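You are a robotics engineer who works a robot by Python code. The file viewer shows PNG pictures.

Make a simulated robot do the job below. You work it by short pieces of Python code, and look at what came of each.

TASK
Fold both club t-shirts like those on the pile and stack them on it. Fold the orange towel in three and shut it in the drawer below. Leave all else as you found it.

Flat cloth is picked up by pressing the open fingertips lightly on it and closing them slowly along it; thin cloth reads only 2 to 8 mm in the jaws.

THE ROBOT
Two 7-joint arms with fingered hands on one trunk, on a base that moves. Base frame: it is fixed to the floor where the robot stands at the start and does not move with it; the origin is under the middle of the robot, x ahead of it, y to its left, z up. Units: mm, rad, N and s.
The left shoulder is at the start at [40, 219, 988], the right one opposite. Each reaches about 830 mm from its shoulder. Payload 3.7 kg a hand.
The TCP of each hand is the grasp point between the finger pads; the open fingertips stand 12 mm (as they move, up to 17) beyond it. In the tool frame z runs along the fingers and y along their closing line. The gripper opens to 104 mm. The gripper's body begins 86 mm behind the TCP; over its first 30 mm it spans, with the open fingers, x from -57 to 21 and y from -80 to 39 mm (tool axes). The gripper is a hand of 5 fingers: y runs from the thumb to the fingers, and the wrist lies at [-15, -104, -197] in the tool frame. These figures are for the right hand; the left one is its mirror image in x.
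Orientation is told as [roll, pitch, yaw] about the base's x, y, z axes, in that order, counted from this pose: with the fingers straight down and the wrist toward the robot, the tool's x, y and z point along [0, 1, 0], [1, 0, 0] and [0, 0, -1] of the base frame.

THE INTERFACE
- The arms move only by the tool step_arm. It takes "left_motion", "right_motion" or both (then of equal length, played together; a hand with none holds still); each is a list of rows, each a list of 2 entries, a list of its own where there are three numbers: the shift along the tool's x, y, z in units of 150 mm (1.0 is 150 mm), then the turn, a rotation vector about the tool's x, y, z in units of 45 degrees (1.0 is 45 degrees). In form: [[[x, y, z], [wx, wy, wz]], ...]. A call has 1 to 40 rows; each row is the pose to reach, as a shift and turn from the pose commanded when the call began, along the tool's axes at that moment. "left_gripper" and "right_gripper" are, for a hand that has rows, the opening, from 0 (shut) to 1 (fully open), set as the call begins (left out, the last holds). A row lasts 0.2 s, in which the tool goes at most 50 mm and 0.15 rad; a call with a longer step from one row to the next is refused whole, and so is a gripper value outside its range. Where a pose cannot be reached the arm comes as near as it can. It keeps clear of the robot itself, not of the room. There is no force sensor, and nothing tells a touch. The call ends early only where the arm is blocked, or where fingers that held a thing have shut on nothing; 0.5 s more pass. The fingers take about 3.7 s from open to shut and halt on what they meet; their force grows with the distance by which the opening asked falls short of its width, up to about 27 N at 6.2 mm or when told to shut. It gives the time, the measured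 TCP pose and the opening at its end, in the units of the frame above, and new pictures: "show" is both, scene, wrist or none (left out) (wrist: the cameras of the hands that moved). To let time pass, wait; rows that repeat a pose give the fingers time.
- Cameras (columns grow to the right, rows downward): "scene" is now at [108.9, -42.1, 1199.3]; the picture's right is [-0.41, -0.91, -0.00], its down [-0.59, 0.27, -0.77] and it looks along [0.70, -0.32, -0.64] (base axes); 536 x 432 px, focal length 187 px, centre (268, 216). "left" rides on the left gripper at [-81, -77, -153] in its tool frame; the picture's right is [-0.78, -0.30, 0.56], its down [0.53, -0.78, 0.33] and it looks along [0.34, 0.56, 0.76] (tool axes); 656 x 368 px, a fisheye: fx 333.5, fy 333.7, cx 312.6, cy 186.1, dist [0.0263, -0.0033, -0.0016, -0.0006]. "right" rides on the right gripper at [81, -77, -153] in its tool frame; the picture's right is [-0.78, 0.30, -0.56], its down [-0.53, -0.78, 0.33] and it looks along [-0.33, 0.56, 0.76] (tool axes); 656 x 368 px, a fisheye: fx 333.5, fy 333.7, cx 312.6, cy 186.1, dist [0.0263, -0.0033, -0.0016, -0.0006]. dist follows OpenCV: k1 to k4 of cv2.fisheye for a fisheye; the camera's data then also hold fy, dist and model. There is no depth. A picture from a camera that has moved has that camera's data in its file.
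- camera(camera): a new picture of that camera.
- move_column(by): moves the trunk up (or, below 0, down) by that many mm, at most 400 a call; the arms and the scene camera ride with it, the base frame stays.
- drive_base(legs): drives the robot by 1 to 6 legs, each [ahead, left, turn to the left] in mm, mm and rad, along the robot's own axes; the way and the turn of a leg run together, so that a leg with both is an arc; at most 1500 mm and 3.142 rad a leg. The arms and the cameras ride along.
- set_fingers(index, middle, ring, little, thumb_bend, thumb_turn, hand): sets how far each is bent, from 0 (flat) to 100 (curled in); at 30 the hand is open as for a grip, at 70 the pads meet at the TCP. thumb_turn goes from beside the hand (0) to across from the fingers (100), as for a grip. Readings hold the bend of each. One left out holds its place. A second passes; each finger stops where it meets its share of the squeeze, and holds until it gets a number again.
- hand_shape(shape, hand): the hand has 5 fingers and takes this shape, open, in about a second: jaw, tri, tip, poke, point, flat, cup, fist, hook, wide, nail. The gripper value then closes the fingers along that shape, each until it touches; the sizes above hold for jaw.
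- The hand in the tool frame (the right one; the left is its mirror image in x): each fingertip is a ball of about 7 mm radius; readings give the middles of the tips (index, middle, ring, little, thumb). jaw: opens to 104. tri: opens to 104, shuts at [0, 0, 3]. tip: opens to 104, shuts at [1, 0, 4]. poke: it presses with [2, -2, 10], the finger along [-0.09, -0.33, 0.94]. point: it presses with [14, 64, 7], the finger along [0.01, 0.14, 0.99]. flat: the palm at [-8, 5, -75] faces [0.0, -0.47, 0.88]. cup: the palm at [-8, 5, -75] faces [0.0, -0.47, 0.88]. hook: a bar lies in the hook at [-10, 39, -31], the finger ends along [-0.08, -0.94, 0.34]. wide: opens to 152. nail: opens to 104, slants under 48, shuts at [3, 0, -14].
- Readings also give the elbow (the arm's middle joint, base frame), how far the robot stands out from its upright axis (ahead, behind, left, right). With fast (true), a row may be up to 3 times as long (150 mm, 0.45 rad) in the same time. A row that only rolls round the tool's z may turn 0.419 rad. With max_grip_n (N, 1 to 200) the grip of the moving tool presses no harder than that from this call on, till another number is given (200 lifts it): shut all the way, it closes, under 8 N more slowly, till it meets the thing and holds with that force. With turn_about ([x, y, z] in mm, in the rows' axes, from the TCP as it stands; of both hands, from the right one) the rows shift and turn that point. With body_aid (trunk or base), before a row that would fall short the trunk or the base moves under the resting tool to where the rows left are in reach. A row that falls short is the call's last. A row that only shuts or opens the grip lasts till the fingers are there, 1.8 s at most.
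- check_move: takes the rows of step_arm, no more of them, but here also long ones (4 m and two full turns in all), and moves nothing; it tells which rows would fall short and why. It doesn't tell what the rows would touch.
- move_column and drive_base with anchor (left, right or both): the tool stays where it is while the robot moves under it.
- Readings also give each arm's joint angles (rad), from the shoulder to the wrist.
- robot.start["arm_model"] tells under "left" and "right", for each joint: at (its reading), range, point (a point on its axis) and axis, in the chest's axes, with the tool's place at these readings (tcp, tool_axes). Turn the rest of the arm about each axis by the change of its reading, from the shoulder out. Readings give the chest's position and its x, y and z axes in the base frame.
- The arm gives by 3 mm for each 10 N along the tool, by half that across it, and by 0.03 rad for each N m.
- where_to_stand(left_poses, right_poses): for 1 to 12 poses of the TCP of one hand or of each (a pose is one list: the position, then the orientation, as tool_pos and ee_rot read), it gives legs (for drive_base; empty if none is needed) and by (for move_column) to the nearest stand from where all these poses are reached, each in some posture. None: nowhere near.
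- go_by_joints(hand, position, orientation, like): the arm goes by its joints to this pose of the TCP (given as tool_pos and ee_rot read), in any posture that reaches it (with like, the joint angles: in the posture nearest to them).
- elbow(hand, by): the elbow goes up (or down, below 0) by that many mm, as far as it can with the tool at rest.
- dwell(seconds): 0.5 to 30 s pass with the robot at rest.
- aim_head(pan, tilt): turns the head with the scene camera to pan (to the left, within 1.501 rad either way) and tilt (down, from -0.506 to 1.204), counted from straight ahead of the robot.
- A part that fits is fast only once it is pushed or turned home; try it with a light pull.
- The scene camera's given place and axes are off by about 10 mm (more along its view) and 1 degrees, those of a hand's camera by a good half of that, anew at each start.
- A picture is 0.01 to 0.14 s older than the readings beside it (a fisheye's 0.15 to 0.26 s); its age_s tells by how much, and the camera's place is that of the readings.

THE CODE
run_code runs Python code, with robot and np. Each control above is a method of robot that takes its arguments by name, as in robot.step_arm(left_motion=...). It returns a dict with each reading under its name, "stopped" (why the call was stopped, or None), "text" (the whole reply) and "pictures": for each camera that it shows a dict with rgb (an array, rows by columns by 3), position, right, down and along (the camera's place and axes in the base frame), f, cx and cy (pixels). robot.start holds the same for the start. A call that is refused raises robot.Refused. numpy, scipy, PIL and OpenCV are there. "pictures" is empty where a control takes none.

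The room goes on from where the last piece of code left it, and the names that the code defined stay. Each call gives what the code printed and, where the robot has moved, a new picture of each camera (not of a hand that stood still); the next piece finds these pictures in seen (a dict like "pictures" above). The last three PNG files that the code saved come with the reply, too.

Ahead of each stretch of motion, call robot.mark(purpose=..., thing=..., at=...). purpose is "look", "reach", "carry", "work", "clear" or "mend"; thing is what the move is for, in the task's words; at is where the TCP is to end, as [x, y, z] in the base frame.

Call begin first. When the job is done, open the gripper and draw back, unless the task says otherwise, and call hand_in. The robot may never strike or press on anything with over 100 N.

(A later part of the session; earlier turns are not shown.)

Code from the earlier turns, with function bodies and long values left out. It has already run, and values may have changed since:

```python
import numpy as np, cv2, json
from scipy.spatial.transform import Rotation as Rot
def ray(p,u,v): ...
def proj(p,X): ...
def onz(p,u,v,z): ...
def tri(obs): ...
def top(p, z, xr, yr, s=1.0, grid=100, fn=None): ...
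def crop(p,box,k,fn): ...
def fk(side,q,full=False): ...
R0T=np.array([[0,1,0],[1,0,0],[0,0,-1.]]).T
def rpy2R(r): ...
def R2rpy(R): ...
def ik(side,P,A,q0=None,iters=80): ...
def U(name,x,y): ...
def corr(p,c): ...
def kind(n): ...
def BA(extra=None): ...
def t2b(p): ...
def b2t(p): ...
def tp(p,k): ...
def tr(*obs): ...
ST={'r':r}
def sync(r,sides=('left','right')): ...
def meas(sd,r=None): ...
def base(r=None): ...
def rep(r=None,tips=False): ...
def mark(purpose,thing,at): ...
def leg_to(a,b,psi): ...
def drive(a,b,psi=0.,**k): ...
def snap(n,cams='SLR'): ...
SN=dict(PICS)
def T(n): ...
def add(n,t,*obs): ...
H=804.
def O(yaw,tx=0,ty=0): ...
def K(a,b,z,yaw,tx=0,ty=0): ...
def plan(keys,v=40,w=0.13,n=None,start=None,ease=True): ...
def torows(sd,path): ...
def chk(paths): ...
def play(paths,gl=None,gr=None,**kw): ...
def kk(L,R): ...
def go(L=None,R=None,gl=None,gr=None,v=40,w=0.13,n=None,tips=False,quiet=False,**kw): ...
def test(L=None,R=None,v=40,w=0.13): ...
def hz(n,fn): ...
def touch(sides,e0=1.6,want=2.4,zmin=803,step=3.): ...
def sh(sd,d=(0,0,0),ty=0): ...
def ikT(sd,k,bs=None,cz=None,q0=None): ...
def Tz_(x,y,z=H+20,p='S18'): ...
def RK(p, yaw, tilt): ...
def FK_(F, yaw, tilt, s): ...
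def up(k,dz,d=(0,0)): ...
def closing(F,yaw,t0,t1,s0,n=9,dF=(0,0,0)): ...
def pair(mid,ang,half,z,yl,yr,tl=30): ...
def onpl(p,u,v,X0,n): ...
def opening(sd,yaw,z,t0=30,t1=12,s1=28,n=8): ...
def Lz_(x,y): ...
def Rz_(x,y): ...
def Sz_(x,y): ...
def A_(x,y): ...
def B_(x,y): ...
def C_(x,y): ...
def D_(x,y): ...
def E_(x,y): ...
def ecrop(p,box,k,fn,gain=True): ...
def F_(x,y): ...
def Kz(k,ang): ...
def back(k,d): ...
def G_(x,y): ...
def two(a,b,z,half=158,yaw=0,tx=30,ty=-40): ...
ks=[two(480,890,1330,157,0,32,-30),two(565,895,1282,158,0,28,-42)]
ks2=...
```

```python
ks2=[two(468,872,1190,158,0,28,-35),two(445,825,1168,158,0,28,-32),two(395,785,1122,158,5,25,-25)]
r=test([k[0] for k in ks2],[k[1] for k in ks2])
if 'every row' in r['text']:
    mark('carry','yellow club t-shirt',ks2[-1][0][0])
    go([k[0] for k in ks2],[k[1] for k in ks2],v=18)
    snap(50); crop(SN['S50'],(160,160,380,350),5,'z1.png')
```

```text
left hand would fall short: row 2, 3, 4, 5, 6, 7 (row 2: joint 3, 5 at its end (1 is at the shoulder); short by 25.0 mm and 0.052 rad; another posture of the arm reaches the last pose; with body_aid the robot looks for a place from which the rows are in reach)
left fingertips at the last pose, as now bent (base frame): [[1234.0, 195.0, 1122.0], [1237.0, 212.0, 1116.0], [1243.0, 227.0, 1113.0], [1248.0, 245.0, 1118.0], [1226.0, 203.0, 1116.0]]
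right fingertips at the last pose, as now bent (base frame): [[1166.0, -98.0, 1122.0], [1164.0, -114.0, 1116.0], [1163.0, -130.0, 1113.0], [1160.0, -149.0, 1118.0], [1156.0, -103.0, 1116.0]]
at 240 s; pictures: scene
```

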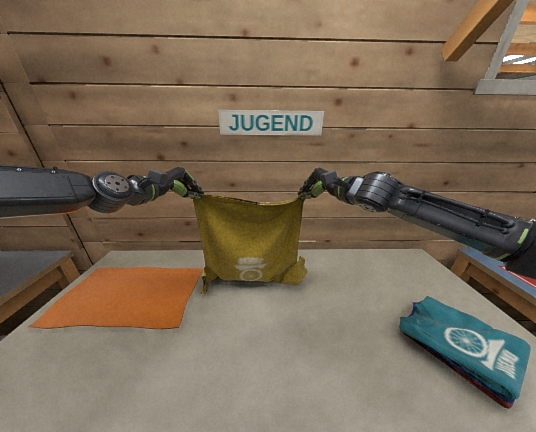

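```python
r=robot.elbow(hand='left',by=-120); ST['r']=r; rep(r)
r=test([k[0] for k in ks2],[k[1] for k in ks2])
```

```text
t 239.9 stopped None base [-181.162  854.484   -0.006] chest z 1166.4
  left [ 485.5 1048.9 1212.2] [-27.8 -38.3  -0.3] err [0.5 0.9 0.2] w 0.0 q [ 2.45  0.7  -2.57  1.59  2.87  0.12 -0.25] elb [  35. 1269. 1349.]
  right [ 485.7  732.7 1212. ] [ 28.2 -38.1  -0.4] err [0.7 0.7 0. ] w 0.0 q [ 1.83  0.78 -1.57  1.61  0.84 -0.57  1.31] elb [  90.  425. 1227.]
left hand would fall short: row 2, 3, 4, 5, 6, 7 (row 2: joint 3, 5 at its end (1 is at the shoulder); short by 25.0 mm and 0.052 rad; another posture of the arm reaches the last pose; with body_aid the robot looks for a place from which the rows are in reach)
left fingertips at the last pose, as now bent (base frame): [[1234.0, 195.0, 1122.0], [1237.0, 212.0, 1116.0], [1243.0, 227.0, 1113.0], [1248.0, 245.0, 1118.0], [1226.0, 203.0, 1116.0]]
right fingertips at the last pose, as now bent (base frame): [[1166.0, -98.0, 1122.0], [1164.0, -114.0, 1116.0], [1163.0, -130.0, 1113.0], [1160.0, -149.0, 1118.0], [1156.0, -103.0, 1116.0]]
at 240 s; pictures: scene
```

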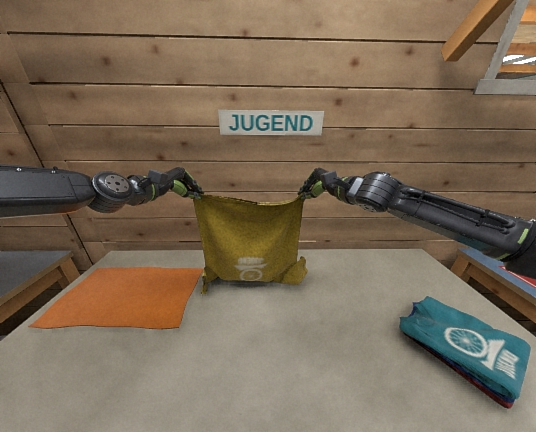

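```python
q=np.array(ST['r']['left_joint angles'])
for j6 in (-0.2,-0.5,-0.8):
    q2=q.copy(); q2[5]=j6; P,A=fk('left',q2); print(j6,np.degrees(Rot.from_matrix(A@R0T.T).as_euler('zxy')).round())
for o in ((0,-20,-20),(0,-15,-10),(-10,-15,-15),(0,-30,-10),(0,-10,-25)):
    Lk=[K(472,1035,1195,*o),K(445,983,1168,*o),K(395,943,1122,*o)]
    r=chk(plan({'left':Lk,'right':[k[1] for k in ks2]},v=18)); print(o,r['text'][:160].split('\n')[0])
```

```text
-0.2 [-13. -30. -18.]
-0.5 [-24. -27.   1.]
-0.8 [-34. -22.  19.]
(0, -20, -20) left hand would fall short: row 2, 3, 4, 5, 6, 7, 8, 9, 10, 11, 12, 13 (row 2: joint 3, 5 at its end (1 is at the shoulder); short by 8.0 mm and 0.122 rad; anot
(0, -15, -10) left hand would fall short: row 2, 3, 4, 5, 6, 7, 8, 9, 10, 11, 12, 13, 14, 15 (row 2: joint 3, 5 at its end (1 is at the shoulder); short by 4.0 mm and 0.122 r
(-10, -15, -15) left hand would fall short: row 2, 3, 4, 5, 6, 7, 8, 9 (row 2: joint 3, 5 at its end (1 is at the shoulder); short by 5.0 mm and 0.105 rad; another posture of t
(0, -30, -10) left hand would fall short: row 2, 3 (row 2: joint 3, 5 at its end (1 is at the shoulder); short by 5.0 mm and 0.105 rad; another posture of the arm reaches the
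(0, -10, -25) left hand would fall short: row 2, 3, 4, 5, 6, 7, 8, 9, 10, 11, 12, 13, 14 (row 2: joint 3, 5 at its end (1 is at the shoulder); short by 7.0 mm and 0.122 rad;
at 240 s; pictures: scene
```

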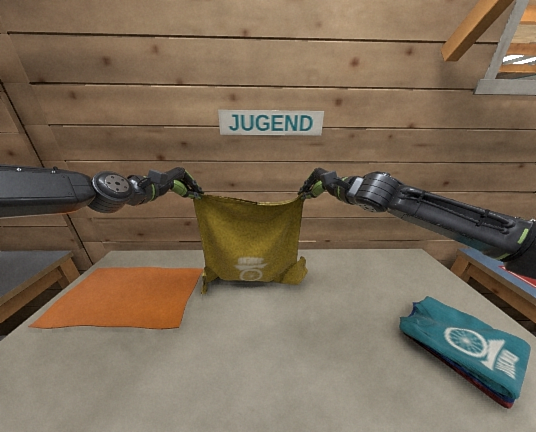

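```python
best=None
for o in ((-5,-42,-15),(-12,-40,-15),(0,-45,-10),(-15,-36,-10),(-10,-48,-20)):
    Lk=[K(470,1032,1192,*o),K(445,983,1168,*o),K(395,943,1122,o[0],o[1]+5,o[2])]
    r=chk(plan({'left':Lk,'right':[k[1] for k in ks2]},v=18)); print(o,r['text'][:160].split('\n')[0])
    if best is None and 'every row' in r['text']: best=Lk
if best:
    mark('carry','yellow club t-shirt',best[-1][0])
    go(best,[k[1] for k in ks2],v=18)
    snap(50); crop(SN['S50'],(160,160,380,350),5,'z1.png')
```

```text
(-5, -42, -15) left hand would fall short: row 13, 14 (row 13: joint 3, 5 at its end (1 is at the shoulder); short by 14.0 mm and 0.035 rad; another posture of the arm reaches
(-12, -40, -15) every row is in reach
(0, -45, -10) every row is in reach
(-15, -36, -10) every row is in reach
(-10, -48, -20) every row is in reach
t 243.7 stopped None base [-181.162  854.484   -0.006] chest z 1166.8
  left [ 395.3  943.4 1122.3] [-32.  -21.6 -10.6] err [0.3 0.4 0.3] w 0.0 q [ 2.43  0.63 -2.56  1.83  2.88  0.06 -0.11] elb [  49. 1250. 1355.]
  right [ 395.   626.7 1121.8] [ 22.6 -27.    5.2] err [ 0.  -0.3 -0.2] w 0.0 q [ 1.86  1.18 -1.71  1.88  1.22 -0.55  0.92] elb [  -7.  350. 1205.]
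at 244 s; pictures: scene, right, left, z1.png
```

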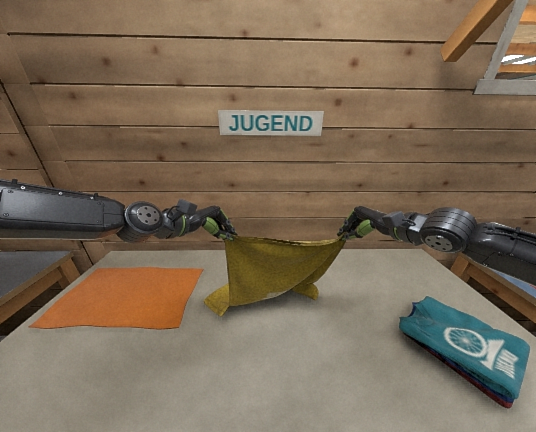

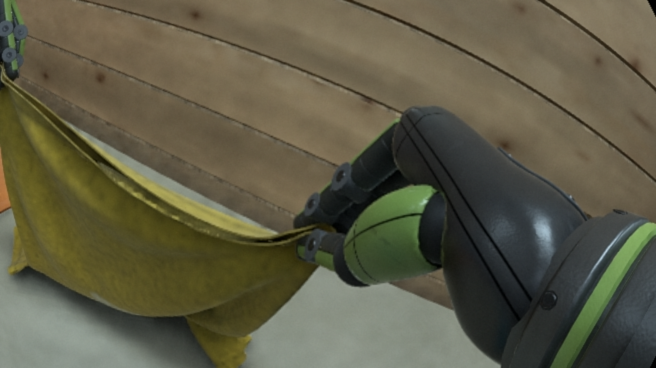

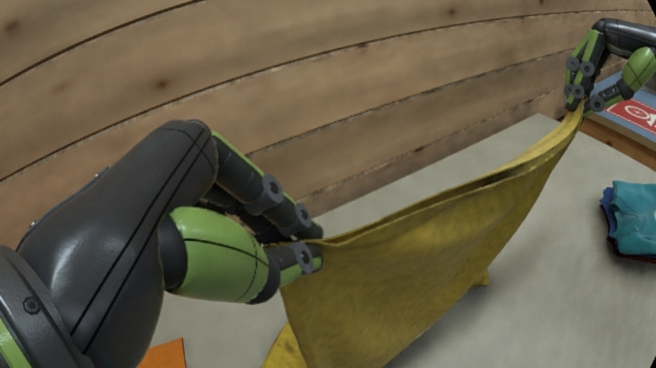

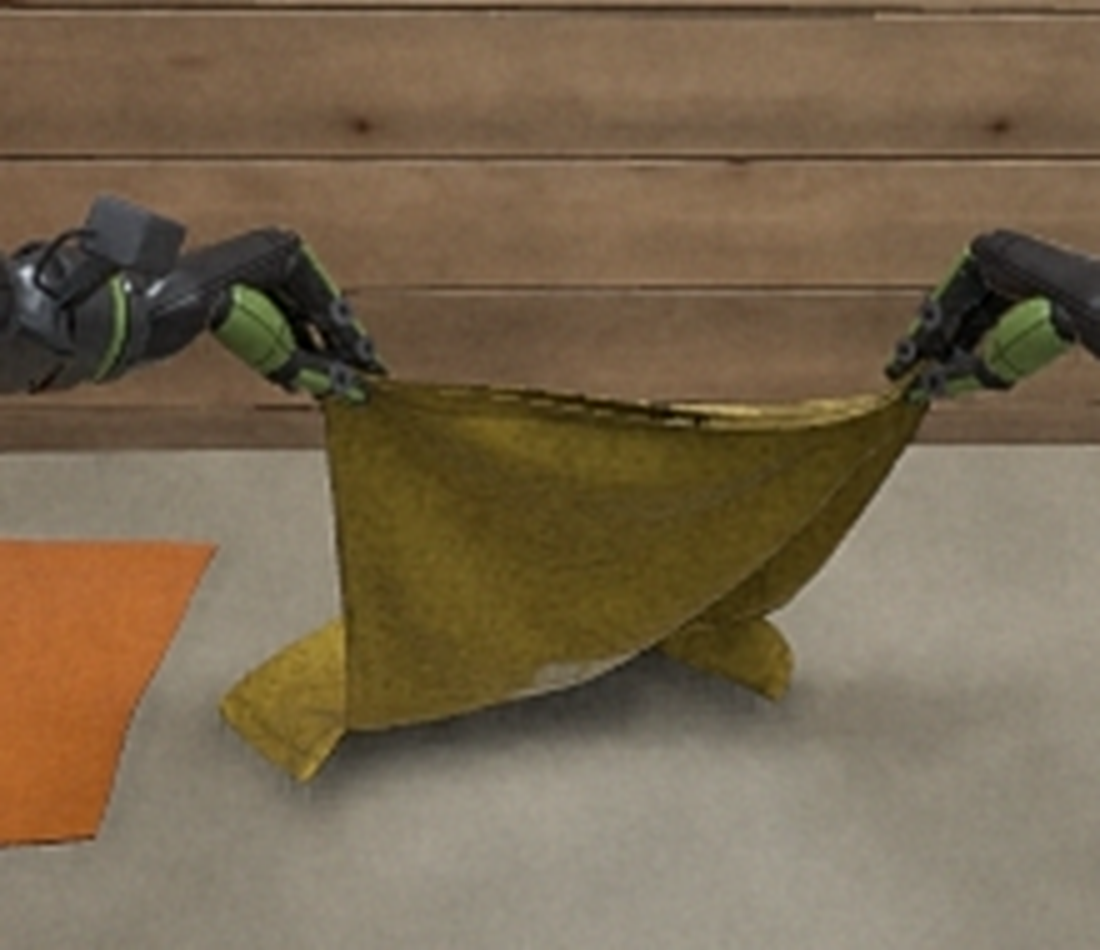

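```python
q=np.array(ST['r']['left_joint angles'])
for j6 in (-0.2,-0.5,-0.8):
    q2=q.copy(); q2[5]=j6; P,A=fk('left',q2); print(j6,np.degrees(Rot.from_matrix(A@R0T.T).as_euler('zxy')).round())
Rk=[two(355,815,1085,158,15,20,-12)[1],two(305,820,1040,158,25,12,-5)[1]]
for o in ((-30,-28,5),(-35,-22,10),(-40,-20,15),(-25,-30,15),(-45,-25,5)):
    Lk=[K(355,973,1085,*o),K(305,978,1040,o[0],o[1]+8,o[2])]
    r=chk(plan({'left':Lk,'right':Rk},v=18)); print(o,r['text'][:160].split('\n')[0])
crop(SN['R50'],(0,200,330,368),4,'z2.png')
```

```text
-0.2 [-23. -32.   2.]
-0.5 [-32. -26.  20.]
-0.8 [-39. -17.  36.]
(-30, -28, 5) every row is in reach
(-35, -22, 10) every row is in reach
(-40, -20, 15) every row is in reach
(-25, -30, 15) every row is in reach
(-45, -25, 5) every row is in reach
at 244 s; pictures: scene, z2.png
```

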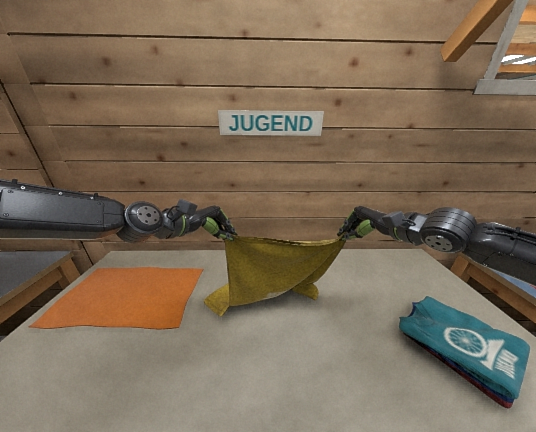

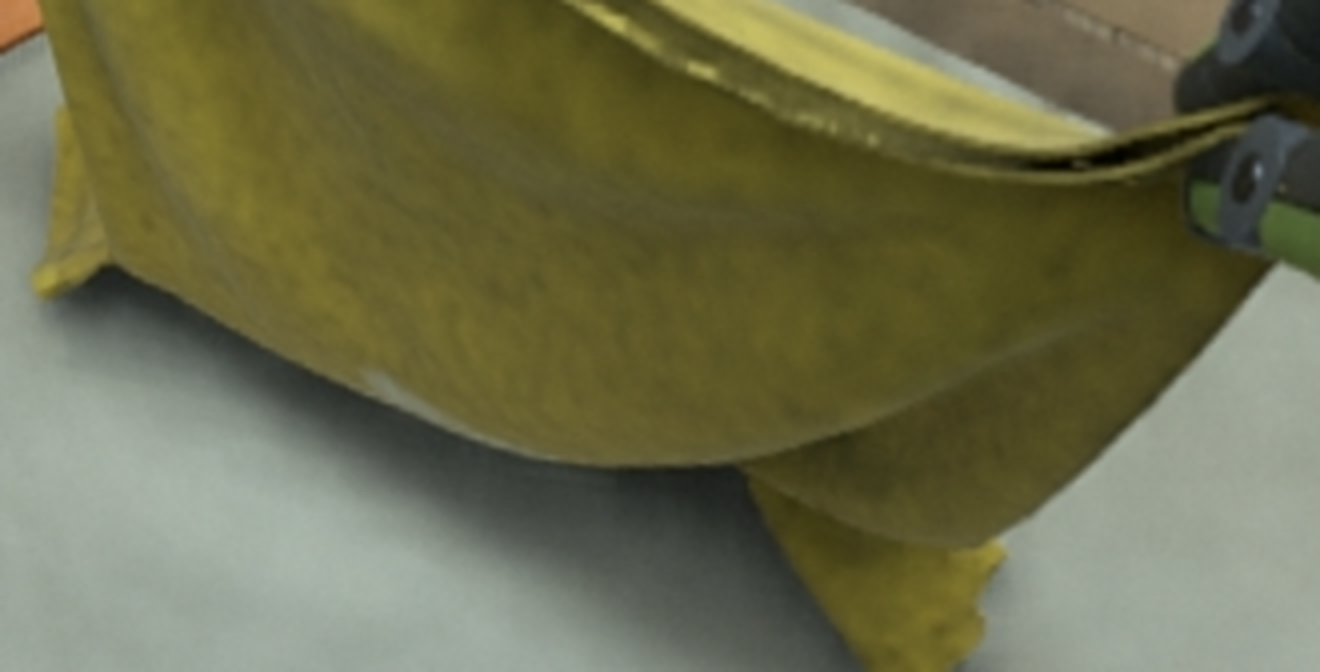

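```python
Rk=[two(360,820,1085,158,15,20,-12)[1],two(305,828,1040,158,25,12,-5)[1]]
Lk=[K(360,978,1085,-30,-26,6),K(305,986,1040,-30,-14,5)]
r=test(Lk,Rk)
if 'every row' in r['text']:
    mark('carry','yellow club t-shirt',Lk[-1][0])
    go(Lk,Rk,v=18)
    r=robot.elbow(hand='left',by=-150); ST['r']=r; rep(r)
    r=robot.aim_head(pan=0.0,tilt=0.8); ST['r']=r
    snap(51); crop(SN['S51'],(160,140,380,330),5,'z1.png')
```

```text
every row is in reach
left fingertips at the last pose, as now bent (base frame): [[1152.0, 257.0, 1037.0], [1161.0, 272.0, 1034.0], [1171.0, 286.0, 1033.0], [1184.0, 298.0, 1041.0], [1146.0, 269.0, 1036.0]]
right fingertips at the last pose, as now bent (base frame): [[1085.0, -34.0, 1038.0], [1087.0, -52.0, 1035.0], [1090.0, -69.0, 1036.0], [1094.0, -86.0, 1045.0], [1076.0, -45.0, 1035.0]]
t 247.4 stopped None base [-181.162  854.484   -0.006] chest z 1167.2
  left [ 305.  986. 1040.] [-14.9  -2.5 -29.3] err [ 0. -0.  0.] w 0.0 q [ 2.42  0.74 -2.52  1.94  2.1  -0.4   0.34] elb [  35. 1278. 1338.]
  right [ 305.   670.1 1040.2] [ 8.9 -9.4 24.8] err [0.  0.1 0.2] w 0.0 q [ 1.89  1.14 -1.79  2.06  1.41 -0.8   0.64] elb [   3.  355. 1211.]
t 249.6 stopped None base [-181.162  854.484   -0.006] chest z 1166.7
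  left [ 304.9  986.  1040.7] [-14.5  -2.5 -29.2] err [-0.1  0.   0.7] w 0.0 q [ 1.69  0.98 -1.53  1.94  1.56 -0.96  0.57] elb [  54. 1326. 1191.]
  right [ 304.7  670.4 1040.3] [ 8.9 -9.4 24.8] err [-0.3  0.4  0.3] w 0.0 q [ 1.89  1.14 -1.79  2.06  1.41 -0.8   0.64] elb [   3.  355. 1210.]
at 251 s; pictures: scene, right, left, z1.png
```

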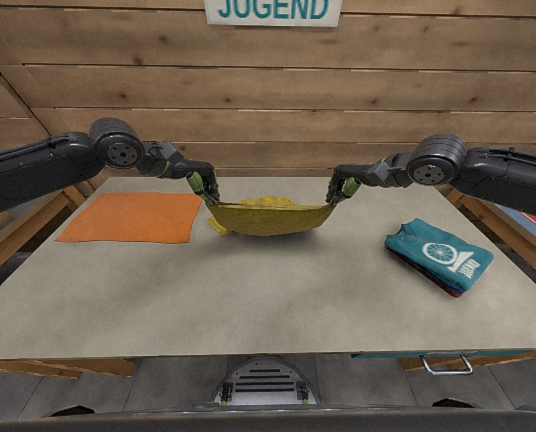

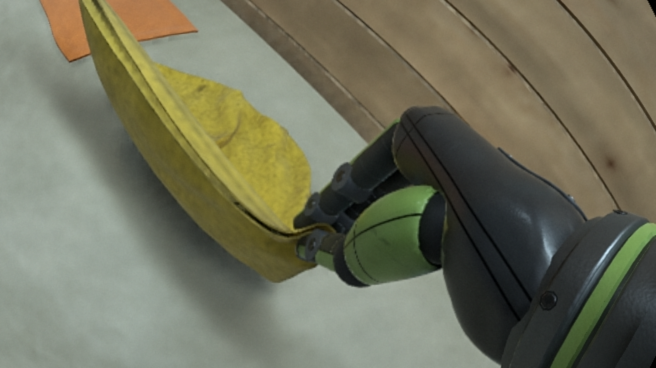

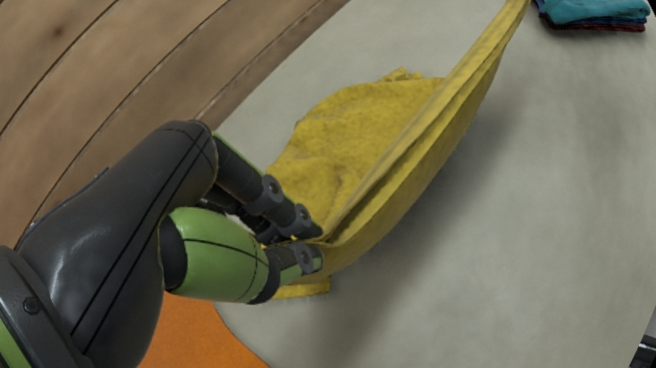

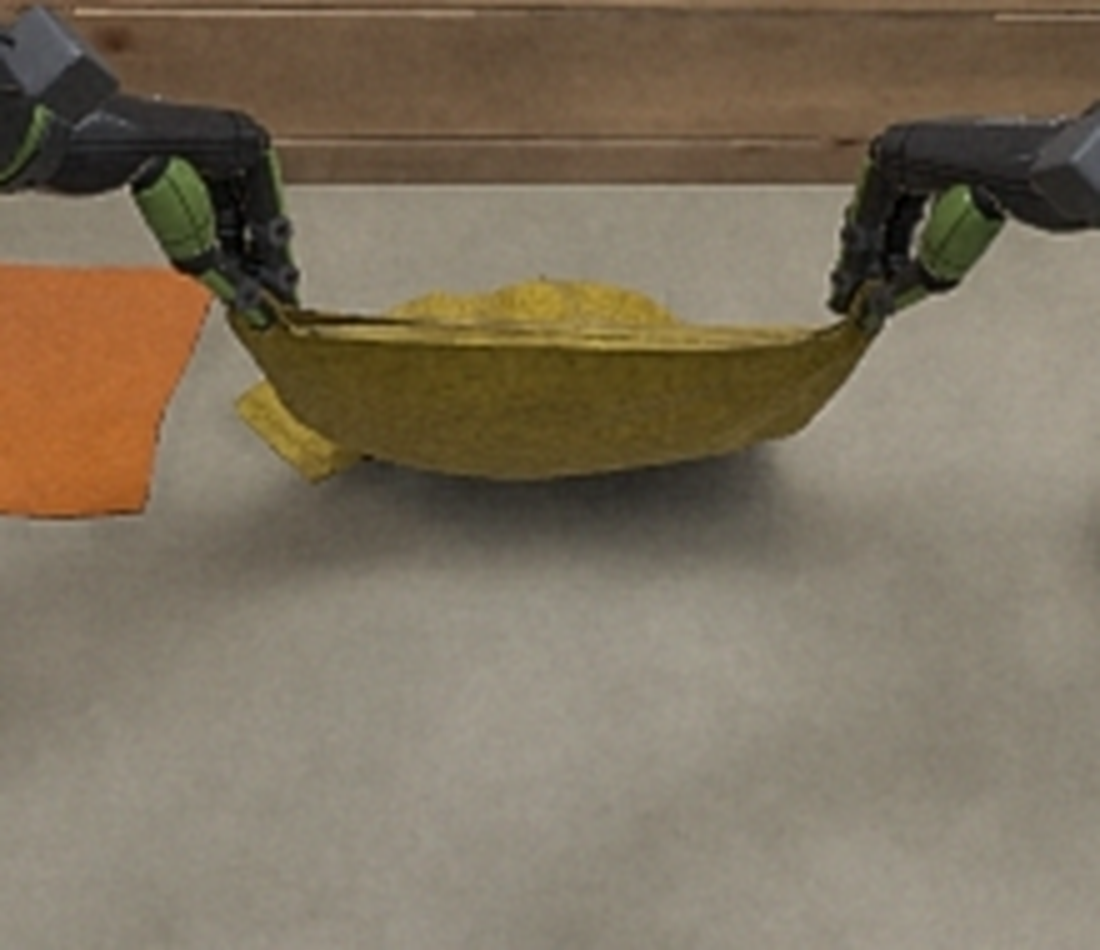

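```python
mark('carry','yellow club t-shirt',[68,990,828])
drive(-335,828,0,anchor='both')
ks=[two(215,830,960,159,25,12,-10),two(130,830,880,160,25,14,-18),two(66,830,829,161,25,15,-22)]
r=test([k[0] for k in ks],[k[1] for k in ks])
if 'every row' in r['text']:
    go([k[0] for k in ks],[k[1] for k in ks],v=20)
    snap(52); top(T('S52'),H,(-50,650),(480,1150),1.5,grid=50,fn='z1.png')
```

```text
t 254.8 stopped None base [-325.864  832.453   -0.002] chest z 1166.9
  left [ 308.6  986.7 1039.8] [-14.8  -2.6 -28.9] err [0. 0. 0.] w 0.0 q [ 1.63  0.65 -1.47  1.16  1.79 -1.01  0.04] elb [ -25. 1223. 1184.]
  right [ 308.6  671.  1039.4] [ 8.9 -9.5 24.8] err [0. 0. 0.] w 0.0 q [ 1.77  0.73 -1.74  1.39  1.67 -0.74  0.27] elb [ -45.  413. 1213.]
every row is in reach
left fingertips at the last pose, as now bent (base frame): [[921.0, 314.0, 827.0], [930.0, 329.0, 826.0], [939.0, 344.0, 827.0], [946.0, 358.0, 838.0], [916.0, 325.0, 822.0]]
right fingertips at the last pose, as now bent (base frame): [[853.0, 17.0, 828.0], [855.0, -1.0, 826.0], [857.0, -17.0, 828.0], [858.0, -34.0, 838.0], [844.0, 7.0, 823.0]]
t 260.0 stopped None base [-325.767  832.475   -0.002] chest z 1167.6
  left [ 64.8 990.6 829.5] [ -3.8 -26.1 -26.9] err [-1.2 -0.4  0.5] w 0.0 q [ 0.63  1.22 -1.4   2.26 -0.36 -0.58  1.52] elb [-211. 1339. 1066.]
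  right [ 65.6 669.2 829.2] [  4.  -26.2  26.8] err [-0.4  0.2  0.2] w 0.0 q [ 0.8   1.22 -1.59  2.26 -0.42 -0.6   1.62] elb [-198.  319. 1077.]
at 260 s; pictures: scene, right, left, z1.png
```

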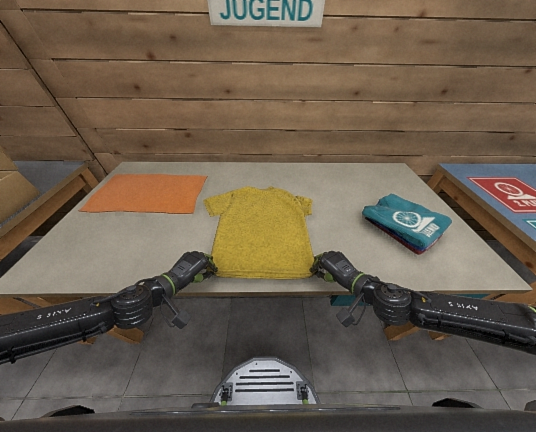

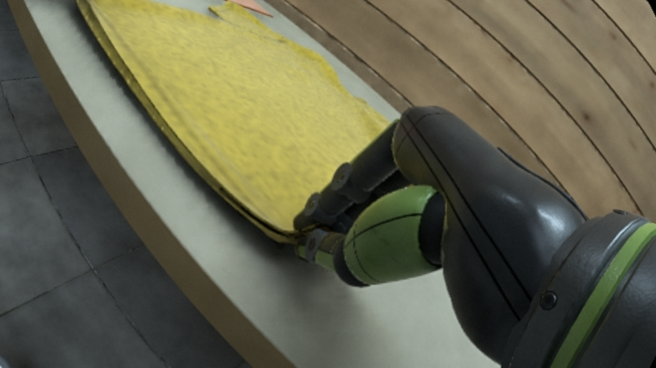

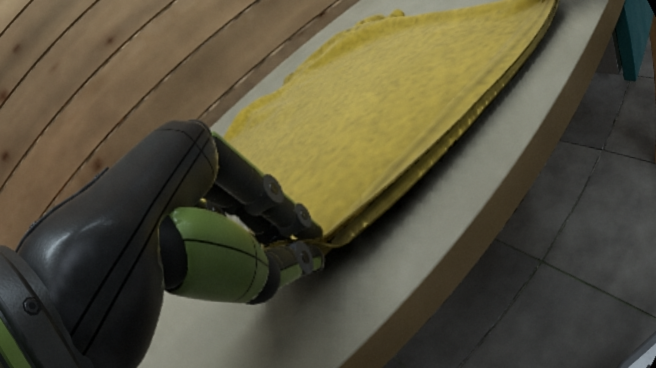

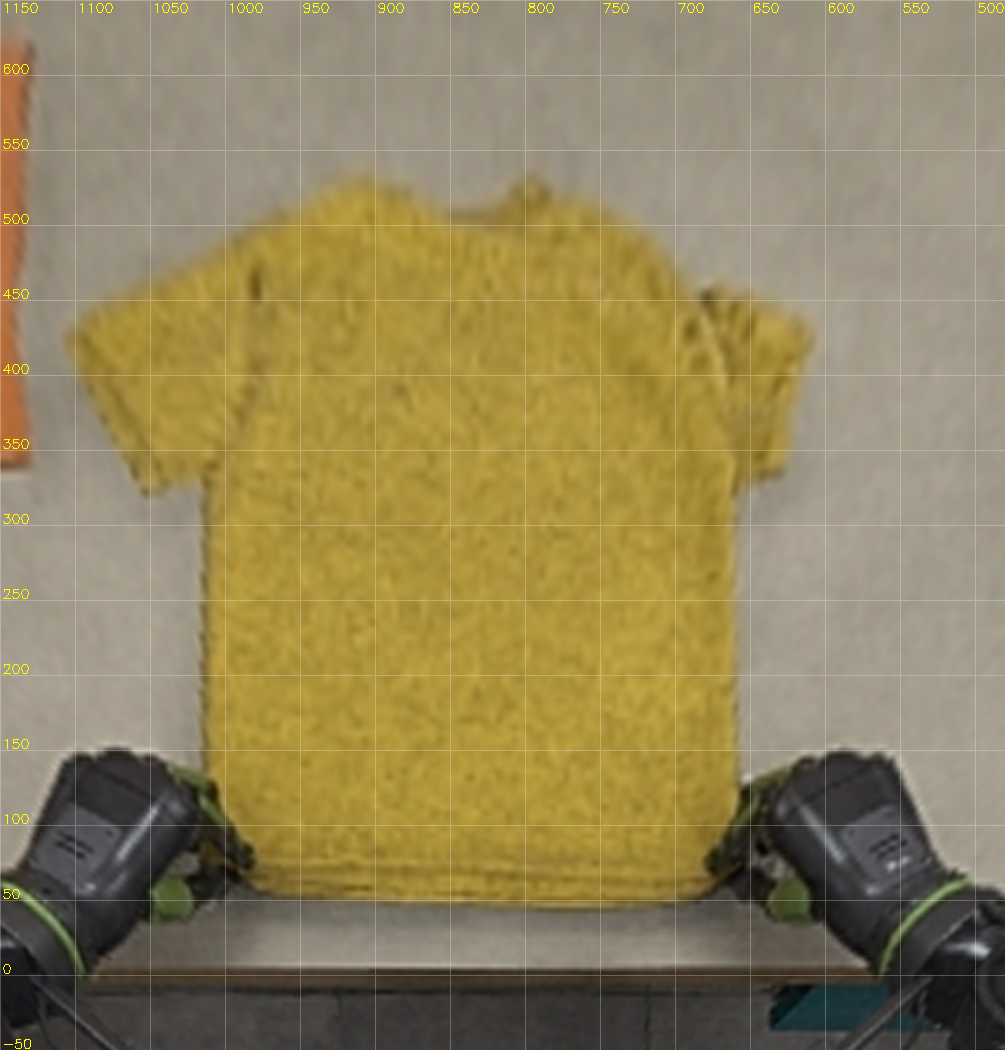

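```python
k1=two(48,830,826,170,25,5,-5); k2=two(5,830,823,185,25,0,5); k3=two(20,830,900,200,35,0,0)
Lk=[k2[0],k3[0],K(120,1090,950,-60)]; Rk=[k2[1],k3[1],K(250,590,930,45)]
r=test([k1[0]]+Lk,[k1[1]]+Rk)
if 'every row' in r['text']:
    mark('clear','yellow club t-shirt',[250,590,930])
    go([k1[0]],[k1[1]],gl=0.36,gr=0.38,n=7,quiet=True)
    go(Lk,Rk,v=30)
    mark('reach','yellow club t-shirt',[390,550,930])
    drive(-185,800,0)
    snap(53); top(T('S53'),H,(-50,650),(480,1150),1.5,grid=50,fn='z1.png'); crop(SN['R53'],(0,0,400,260),3,'z2.png')
```

```text
every row is in reach
left fingertips at the last pose, as now bent (base frame): [[990.0, 401.0, 945.0], [1005.0, 410.0, 947.0], [1021.0, 416.0, 950.0], [1036.0, 419.0, 962.0], [991.0, 414.0, 946.0]]
right fingertips at the last pose, as now bent (base frame): [[1011.0, -101.0, 926.0], [1018.0, -117.0, 927.0], [1026.0, -131.0, 930.0], [1036.0, -144.0, 942.0], [1005.0, -114.0, 927.0]]
t 265.3 stopped None base [-325.767  832.475   -0.002] chest z 1166.3
  left [ 118.6 1090.1  950.4] [  0.    0.1 -60. ] err [-1.4  0.1  0.4] w 37.2 q [ 1.41  1.25 -1.43  1.88  1.81 -0.99 -0.51] elb [-172. 1343. 1150.]
  right [249.2 590.5 929.3] [ 0.1 -0.1 45. ] err [-0.8  0.5 -0.7] w 41.6 q [ 1.5   0.9  -1.59  1.43  1.74 -0.87 -0.34] elb [ -78.  374. 1152.]
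t 267.4 stopped None base [-194.912  798.272    0.004] chest z 1166.2
  left [ 258.3 1060.6  950. ] [ -0.1   0.2 -59.8] err [0. 0. 0.] w 37.2 q [ 1.41  1.25 -1.43  1.88  1.81 -0.99 -0.51] elb [ -34. 1312. 1150.]
  right [391.3 560.7 929.4] [ 0.1 -0.1 45.3] err [0. 0. 0.] w 41.6 q [ 1.5   0.9  -1.59  1.43  1.74 -0.87 -0.34] elb [  64.  344. 1152.]
at 267 s; pictures: scene, right, left, z1.png, z2.png
```

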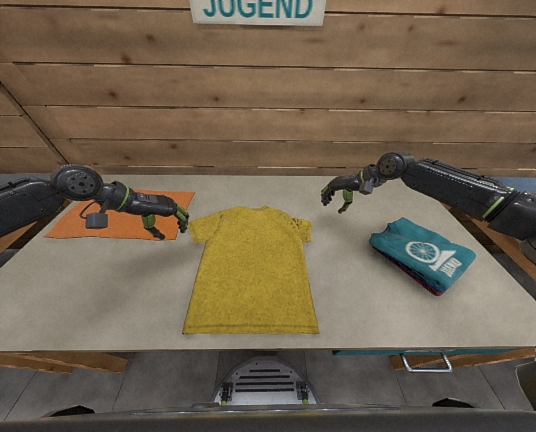

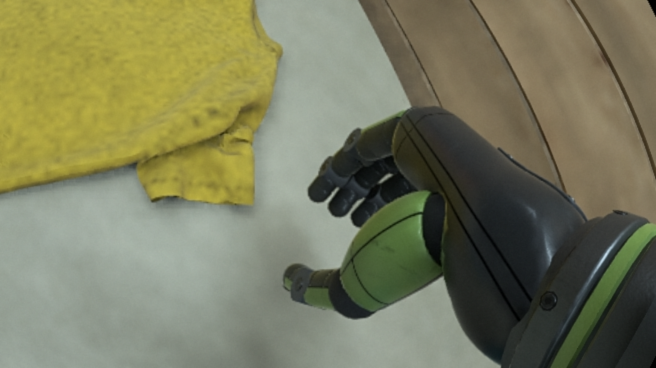

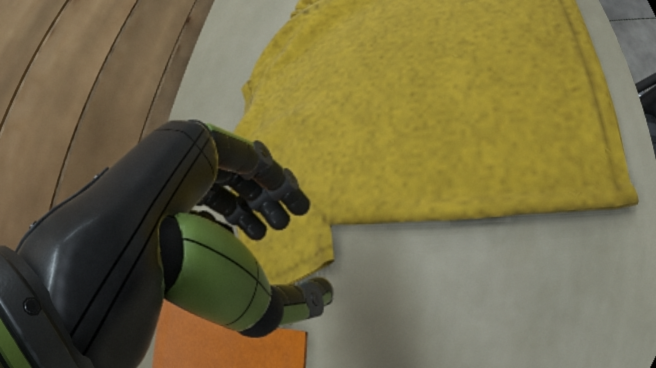

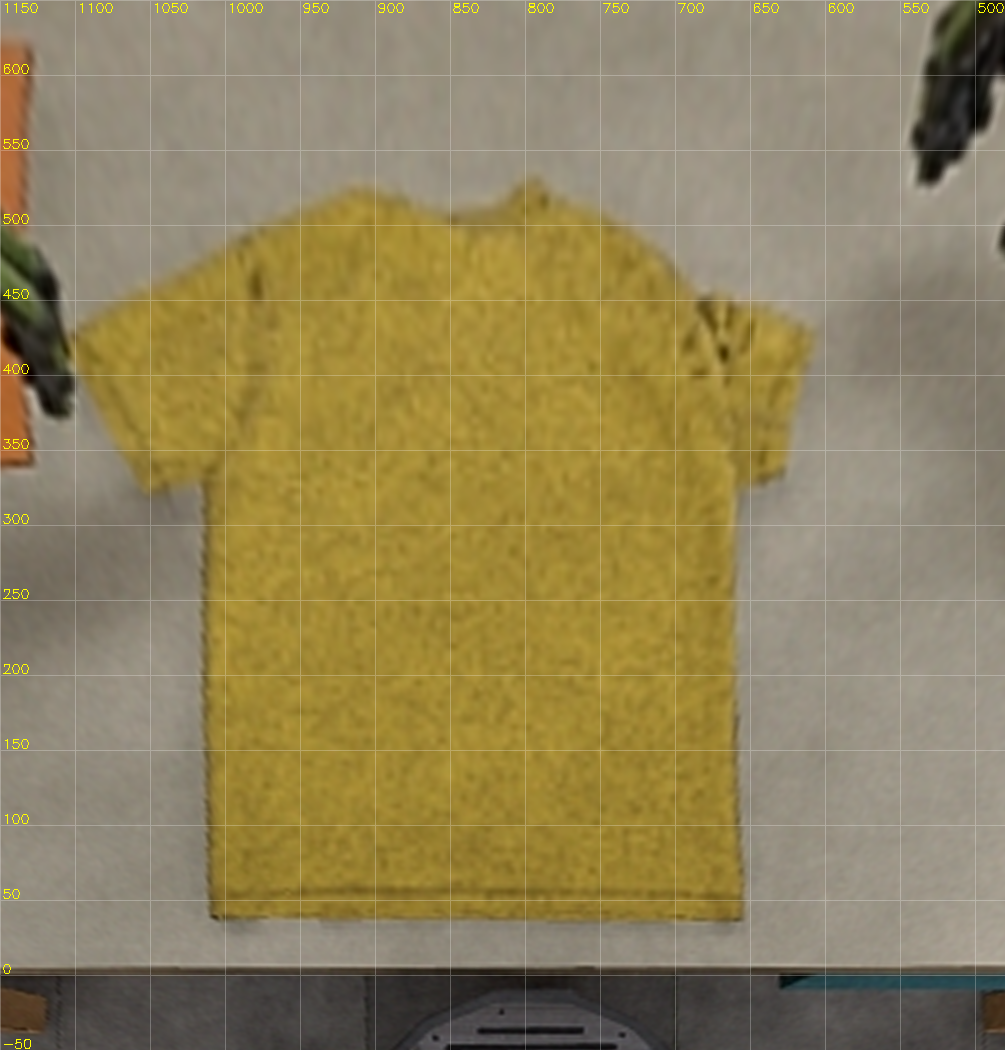

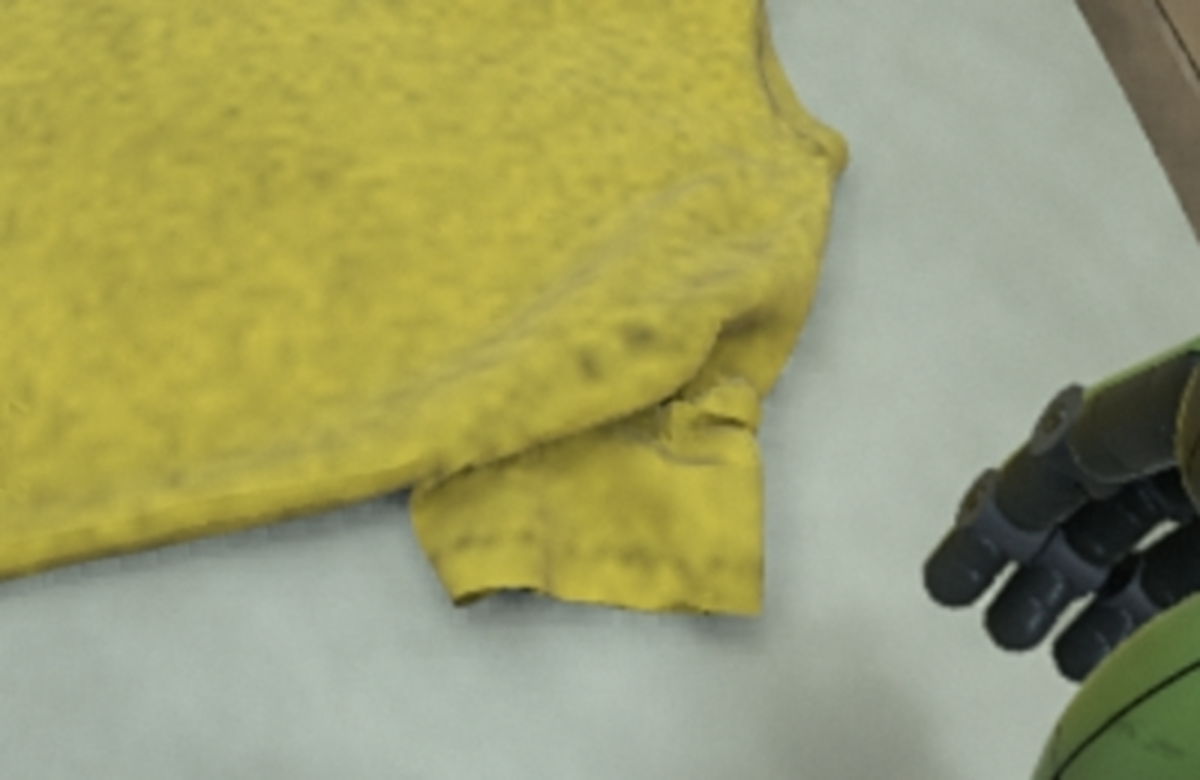

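```python
print(onz(T('R53'),253.5,205,H),onz(T('R53'),151.5,201,H),onz(T('S53'),319.5,333.5,H))
Lk=[K(150,770,920,-70),K(62,671,860,-85),K(61,671,830,-85),K(61,671,813,-85)]
Rk=[K(400,590,900,55),K(414,630,860,65),K(414,630,832,65),K(414,630,817,65)]
r=test(Lk,Rk)
if 'every row' in r['text']:
    mark('reach','yellow club t-shirt',[414,630,815])
    go(Lk,Rk,v=32,gl=0.36,gr=0.35,tips=True)
    touch(['left','right'],e0=0.2,want=3.0)
    snap(54); hz(54,'hz.png')
```

```text
[425.34945177 608.21918772 804.        ] [332.26246951 629.94898851 804.        ] [ 35.87314751 653.29562224 804.        ]
every row is in reach
left fingertips at the last pose, as now bent (base frame): [[836.0, -14.0, 809.0], [853.0, -16.0, 809.0], [869.0, -18.0, 813.0], [885.0, -22.0, 825.0], [850.0, 38.0, 810.0]]
right fingertips at the last pose, as now bent (base frame): [[1192.0, -80.0, 815.0], [1205.0, -91.0, 815.0], [1218.0, -100.0, 818.0], [1232.0, -107.0, 830.0], [1163.0, -127.0, 815.0]]
t 271.6 stopped None base [-195.009  798.25     0.004] chest z 1166.5
  left [ 60.9 669.7 814.4] [  0.    0.2 -84.8] err [-0.1 -1.3  1.4] w 37.7 q [ 1.16  0.19 -1.76  2.02  0.8  -0.93  0.5 ] elb [ 137. 1059. 1038.]
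     tips [[-5.7, 25.8, 4.1], [11.1, 25.6, 3.9], [26.8, 26.0, 0.5], [43.0, 27.7, -12.3], [0.7, -26.8, 2.9]] [56.0, 56.0, 56.0, 56.0, 58.0, 100.0]
  right [414.2 630.2 819.7] [-0.1 -0.4 65. ] err [0.2 0.2 2.7] w 34.6 q [ 1.27  0.58 -1.51  1.01  1.93 -0.88 -0.93] elb [ 116.  423. 1086.]
     tips [[6.1, 25.0, 4.0], [-11.0, 25.3, 3.4], [-27.7, 25.7, 0.5], [-42.5, 28.0, -11.9], [-0.6, -26.1, 3.6]] [56.0, 56.0, 56.0, 56.0, 57.0, 100.0]
touch {'left': (np.float64(813.9), np.float64(810.5)), 'right': (np.float64(818.5), np.float64(815.4))}
at 273 s; pictures: scene, right, left, hz.png
```

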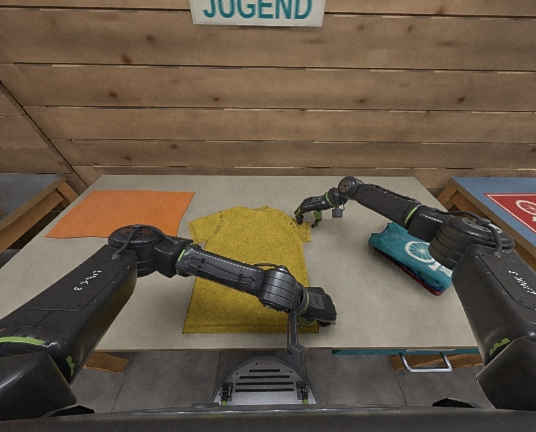

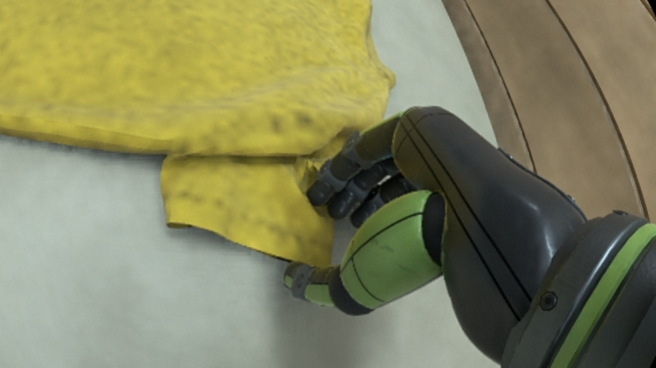

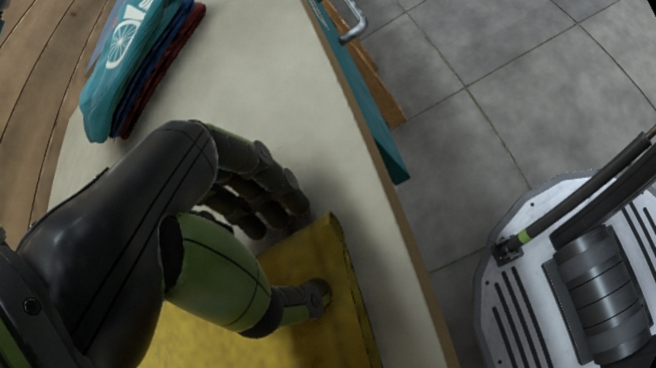

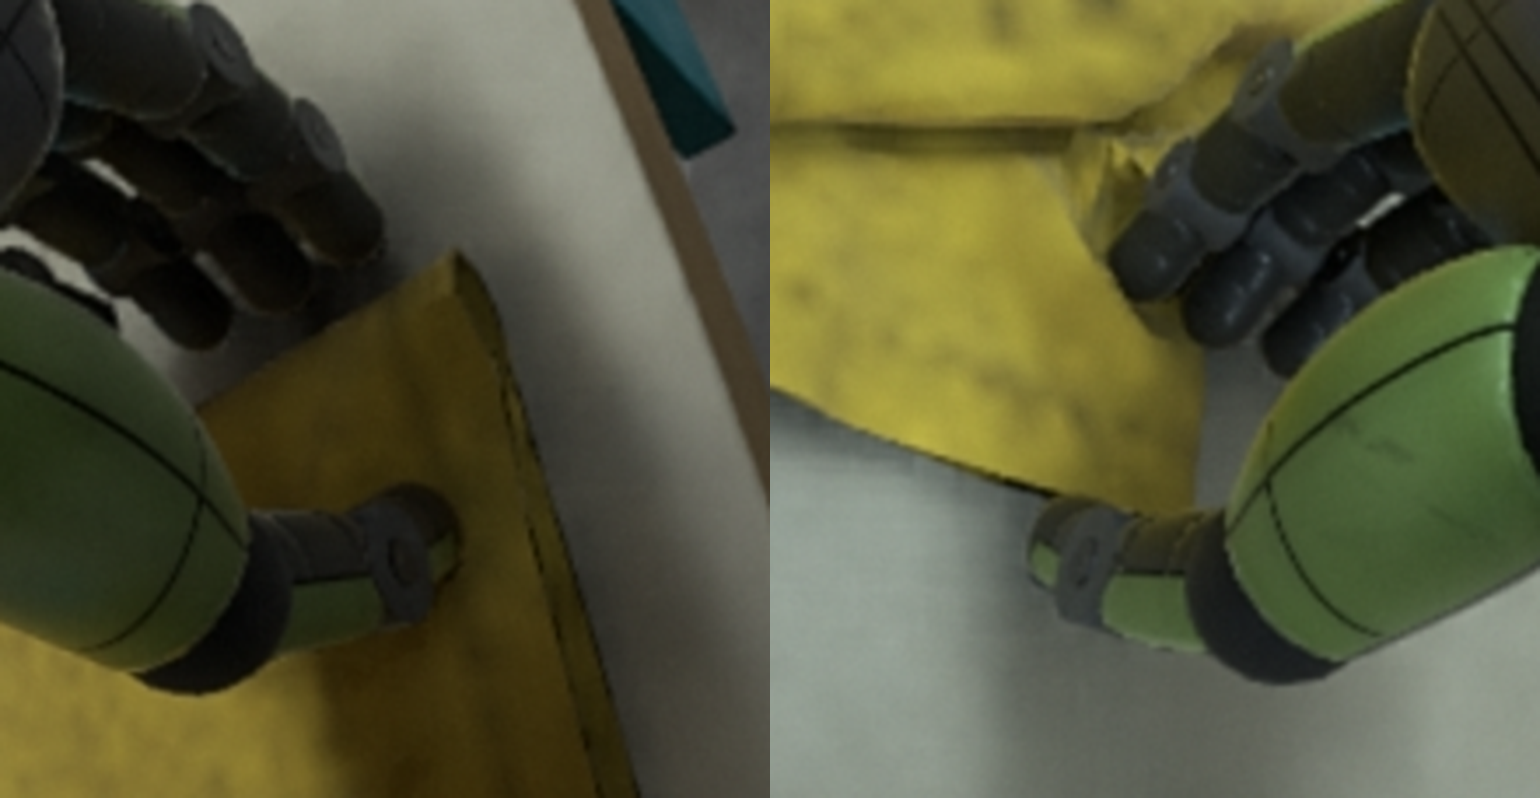

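```python
mark('work','yellow club t-shirt',[420,598,825])
go(L=[sh('left',ty=-17)],R=[sh('right',(0,0,-0.5))],n=8,gl=0,gr=0,tips=True)
snap(55); hz(55,'hz.png')
go(R=[K(418,615,824,65),K(424,594,826,62)],v=10)
snap(56); top(T('S56'),H,(-50,650),(480,1150),1.5,grid=50,fn='z1.png');
```

```text
t 277.2 stopped None base [-195.009  798.25     0.004] chest z 1166.5
  left [ 59.3 685.2 813.4] [  0.1  -0.1 -85.1] err [-0.3 -2.7  2.9] w 0.0 q [ 1.16  0.24 -1.77  2.06  0.78 -0.92  0.49] elb [ 133. 1075. 1038.]
     tips [[-7.0, -0.8, 3.4], [11.7, -2.0, 2.8], [27.1, -0.2, -0.3], [41.4, 1.7, -11.6], [-0.6, -13.4, 1.8]] [71.0, 72.0, 72.0, 72.0, 64.0, 100.0]
  right [414.8 630.5 820. ] [ 0.  -0.6 64.9] err [0.8 0.5 5.1] w 0.0 q [ 1.26  0.57 -1.51  1.    1.93 -0.88 -0.93] elb [ 116.  424. 1085.]
     tips [[7.1, 7.5, 4.9], [-12.8, 2.5, 3.7], [-27.4, -1.2, 0.3], [-41.7, 2.1, -11.3], [0.2, -5.1, 4.3]] [66.0, 71.0, 72.0, 72.0, 70.0, 100.0]
t 279.7 stopped None base [-195.009  798.25     0.004] chest z 1166.6
  left [ 59.5 685.4 813.4] [  0.   0. -85.] err [ 0.  -2.6  2.9] w 0.0 q [ 1.16  0.24 -1.77  2.07  0.78 -0.92  0.5 ] elb [ 133. 1076. 1038.]
  right [423.3 594.4 827.1] [ 0.3 -0.1 62. ] err [-0.7  0.4  1.1] w 0.0 q [ 1.27  0.61 -1.47  0.96  1.94 -0.93 -0.95] elb [ 111.  415. 1088.]
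at 280 s; pictures: scene, right, left, hz.png, z1.png
```

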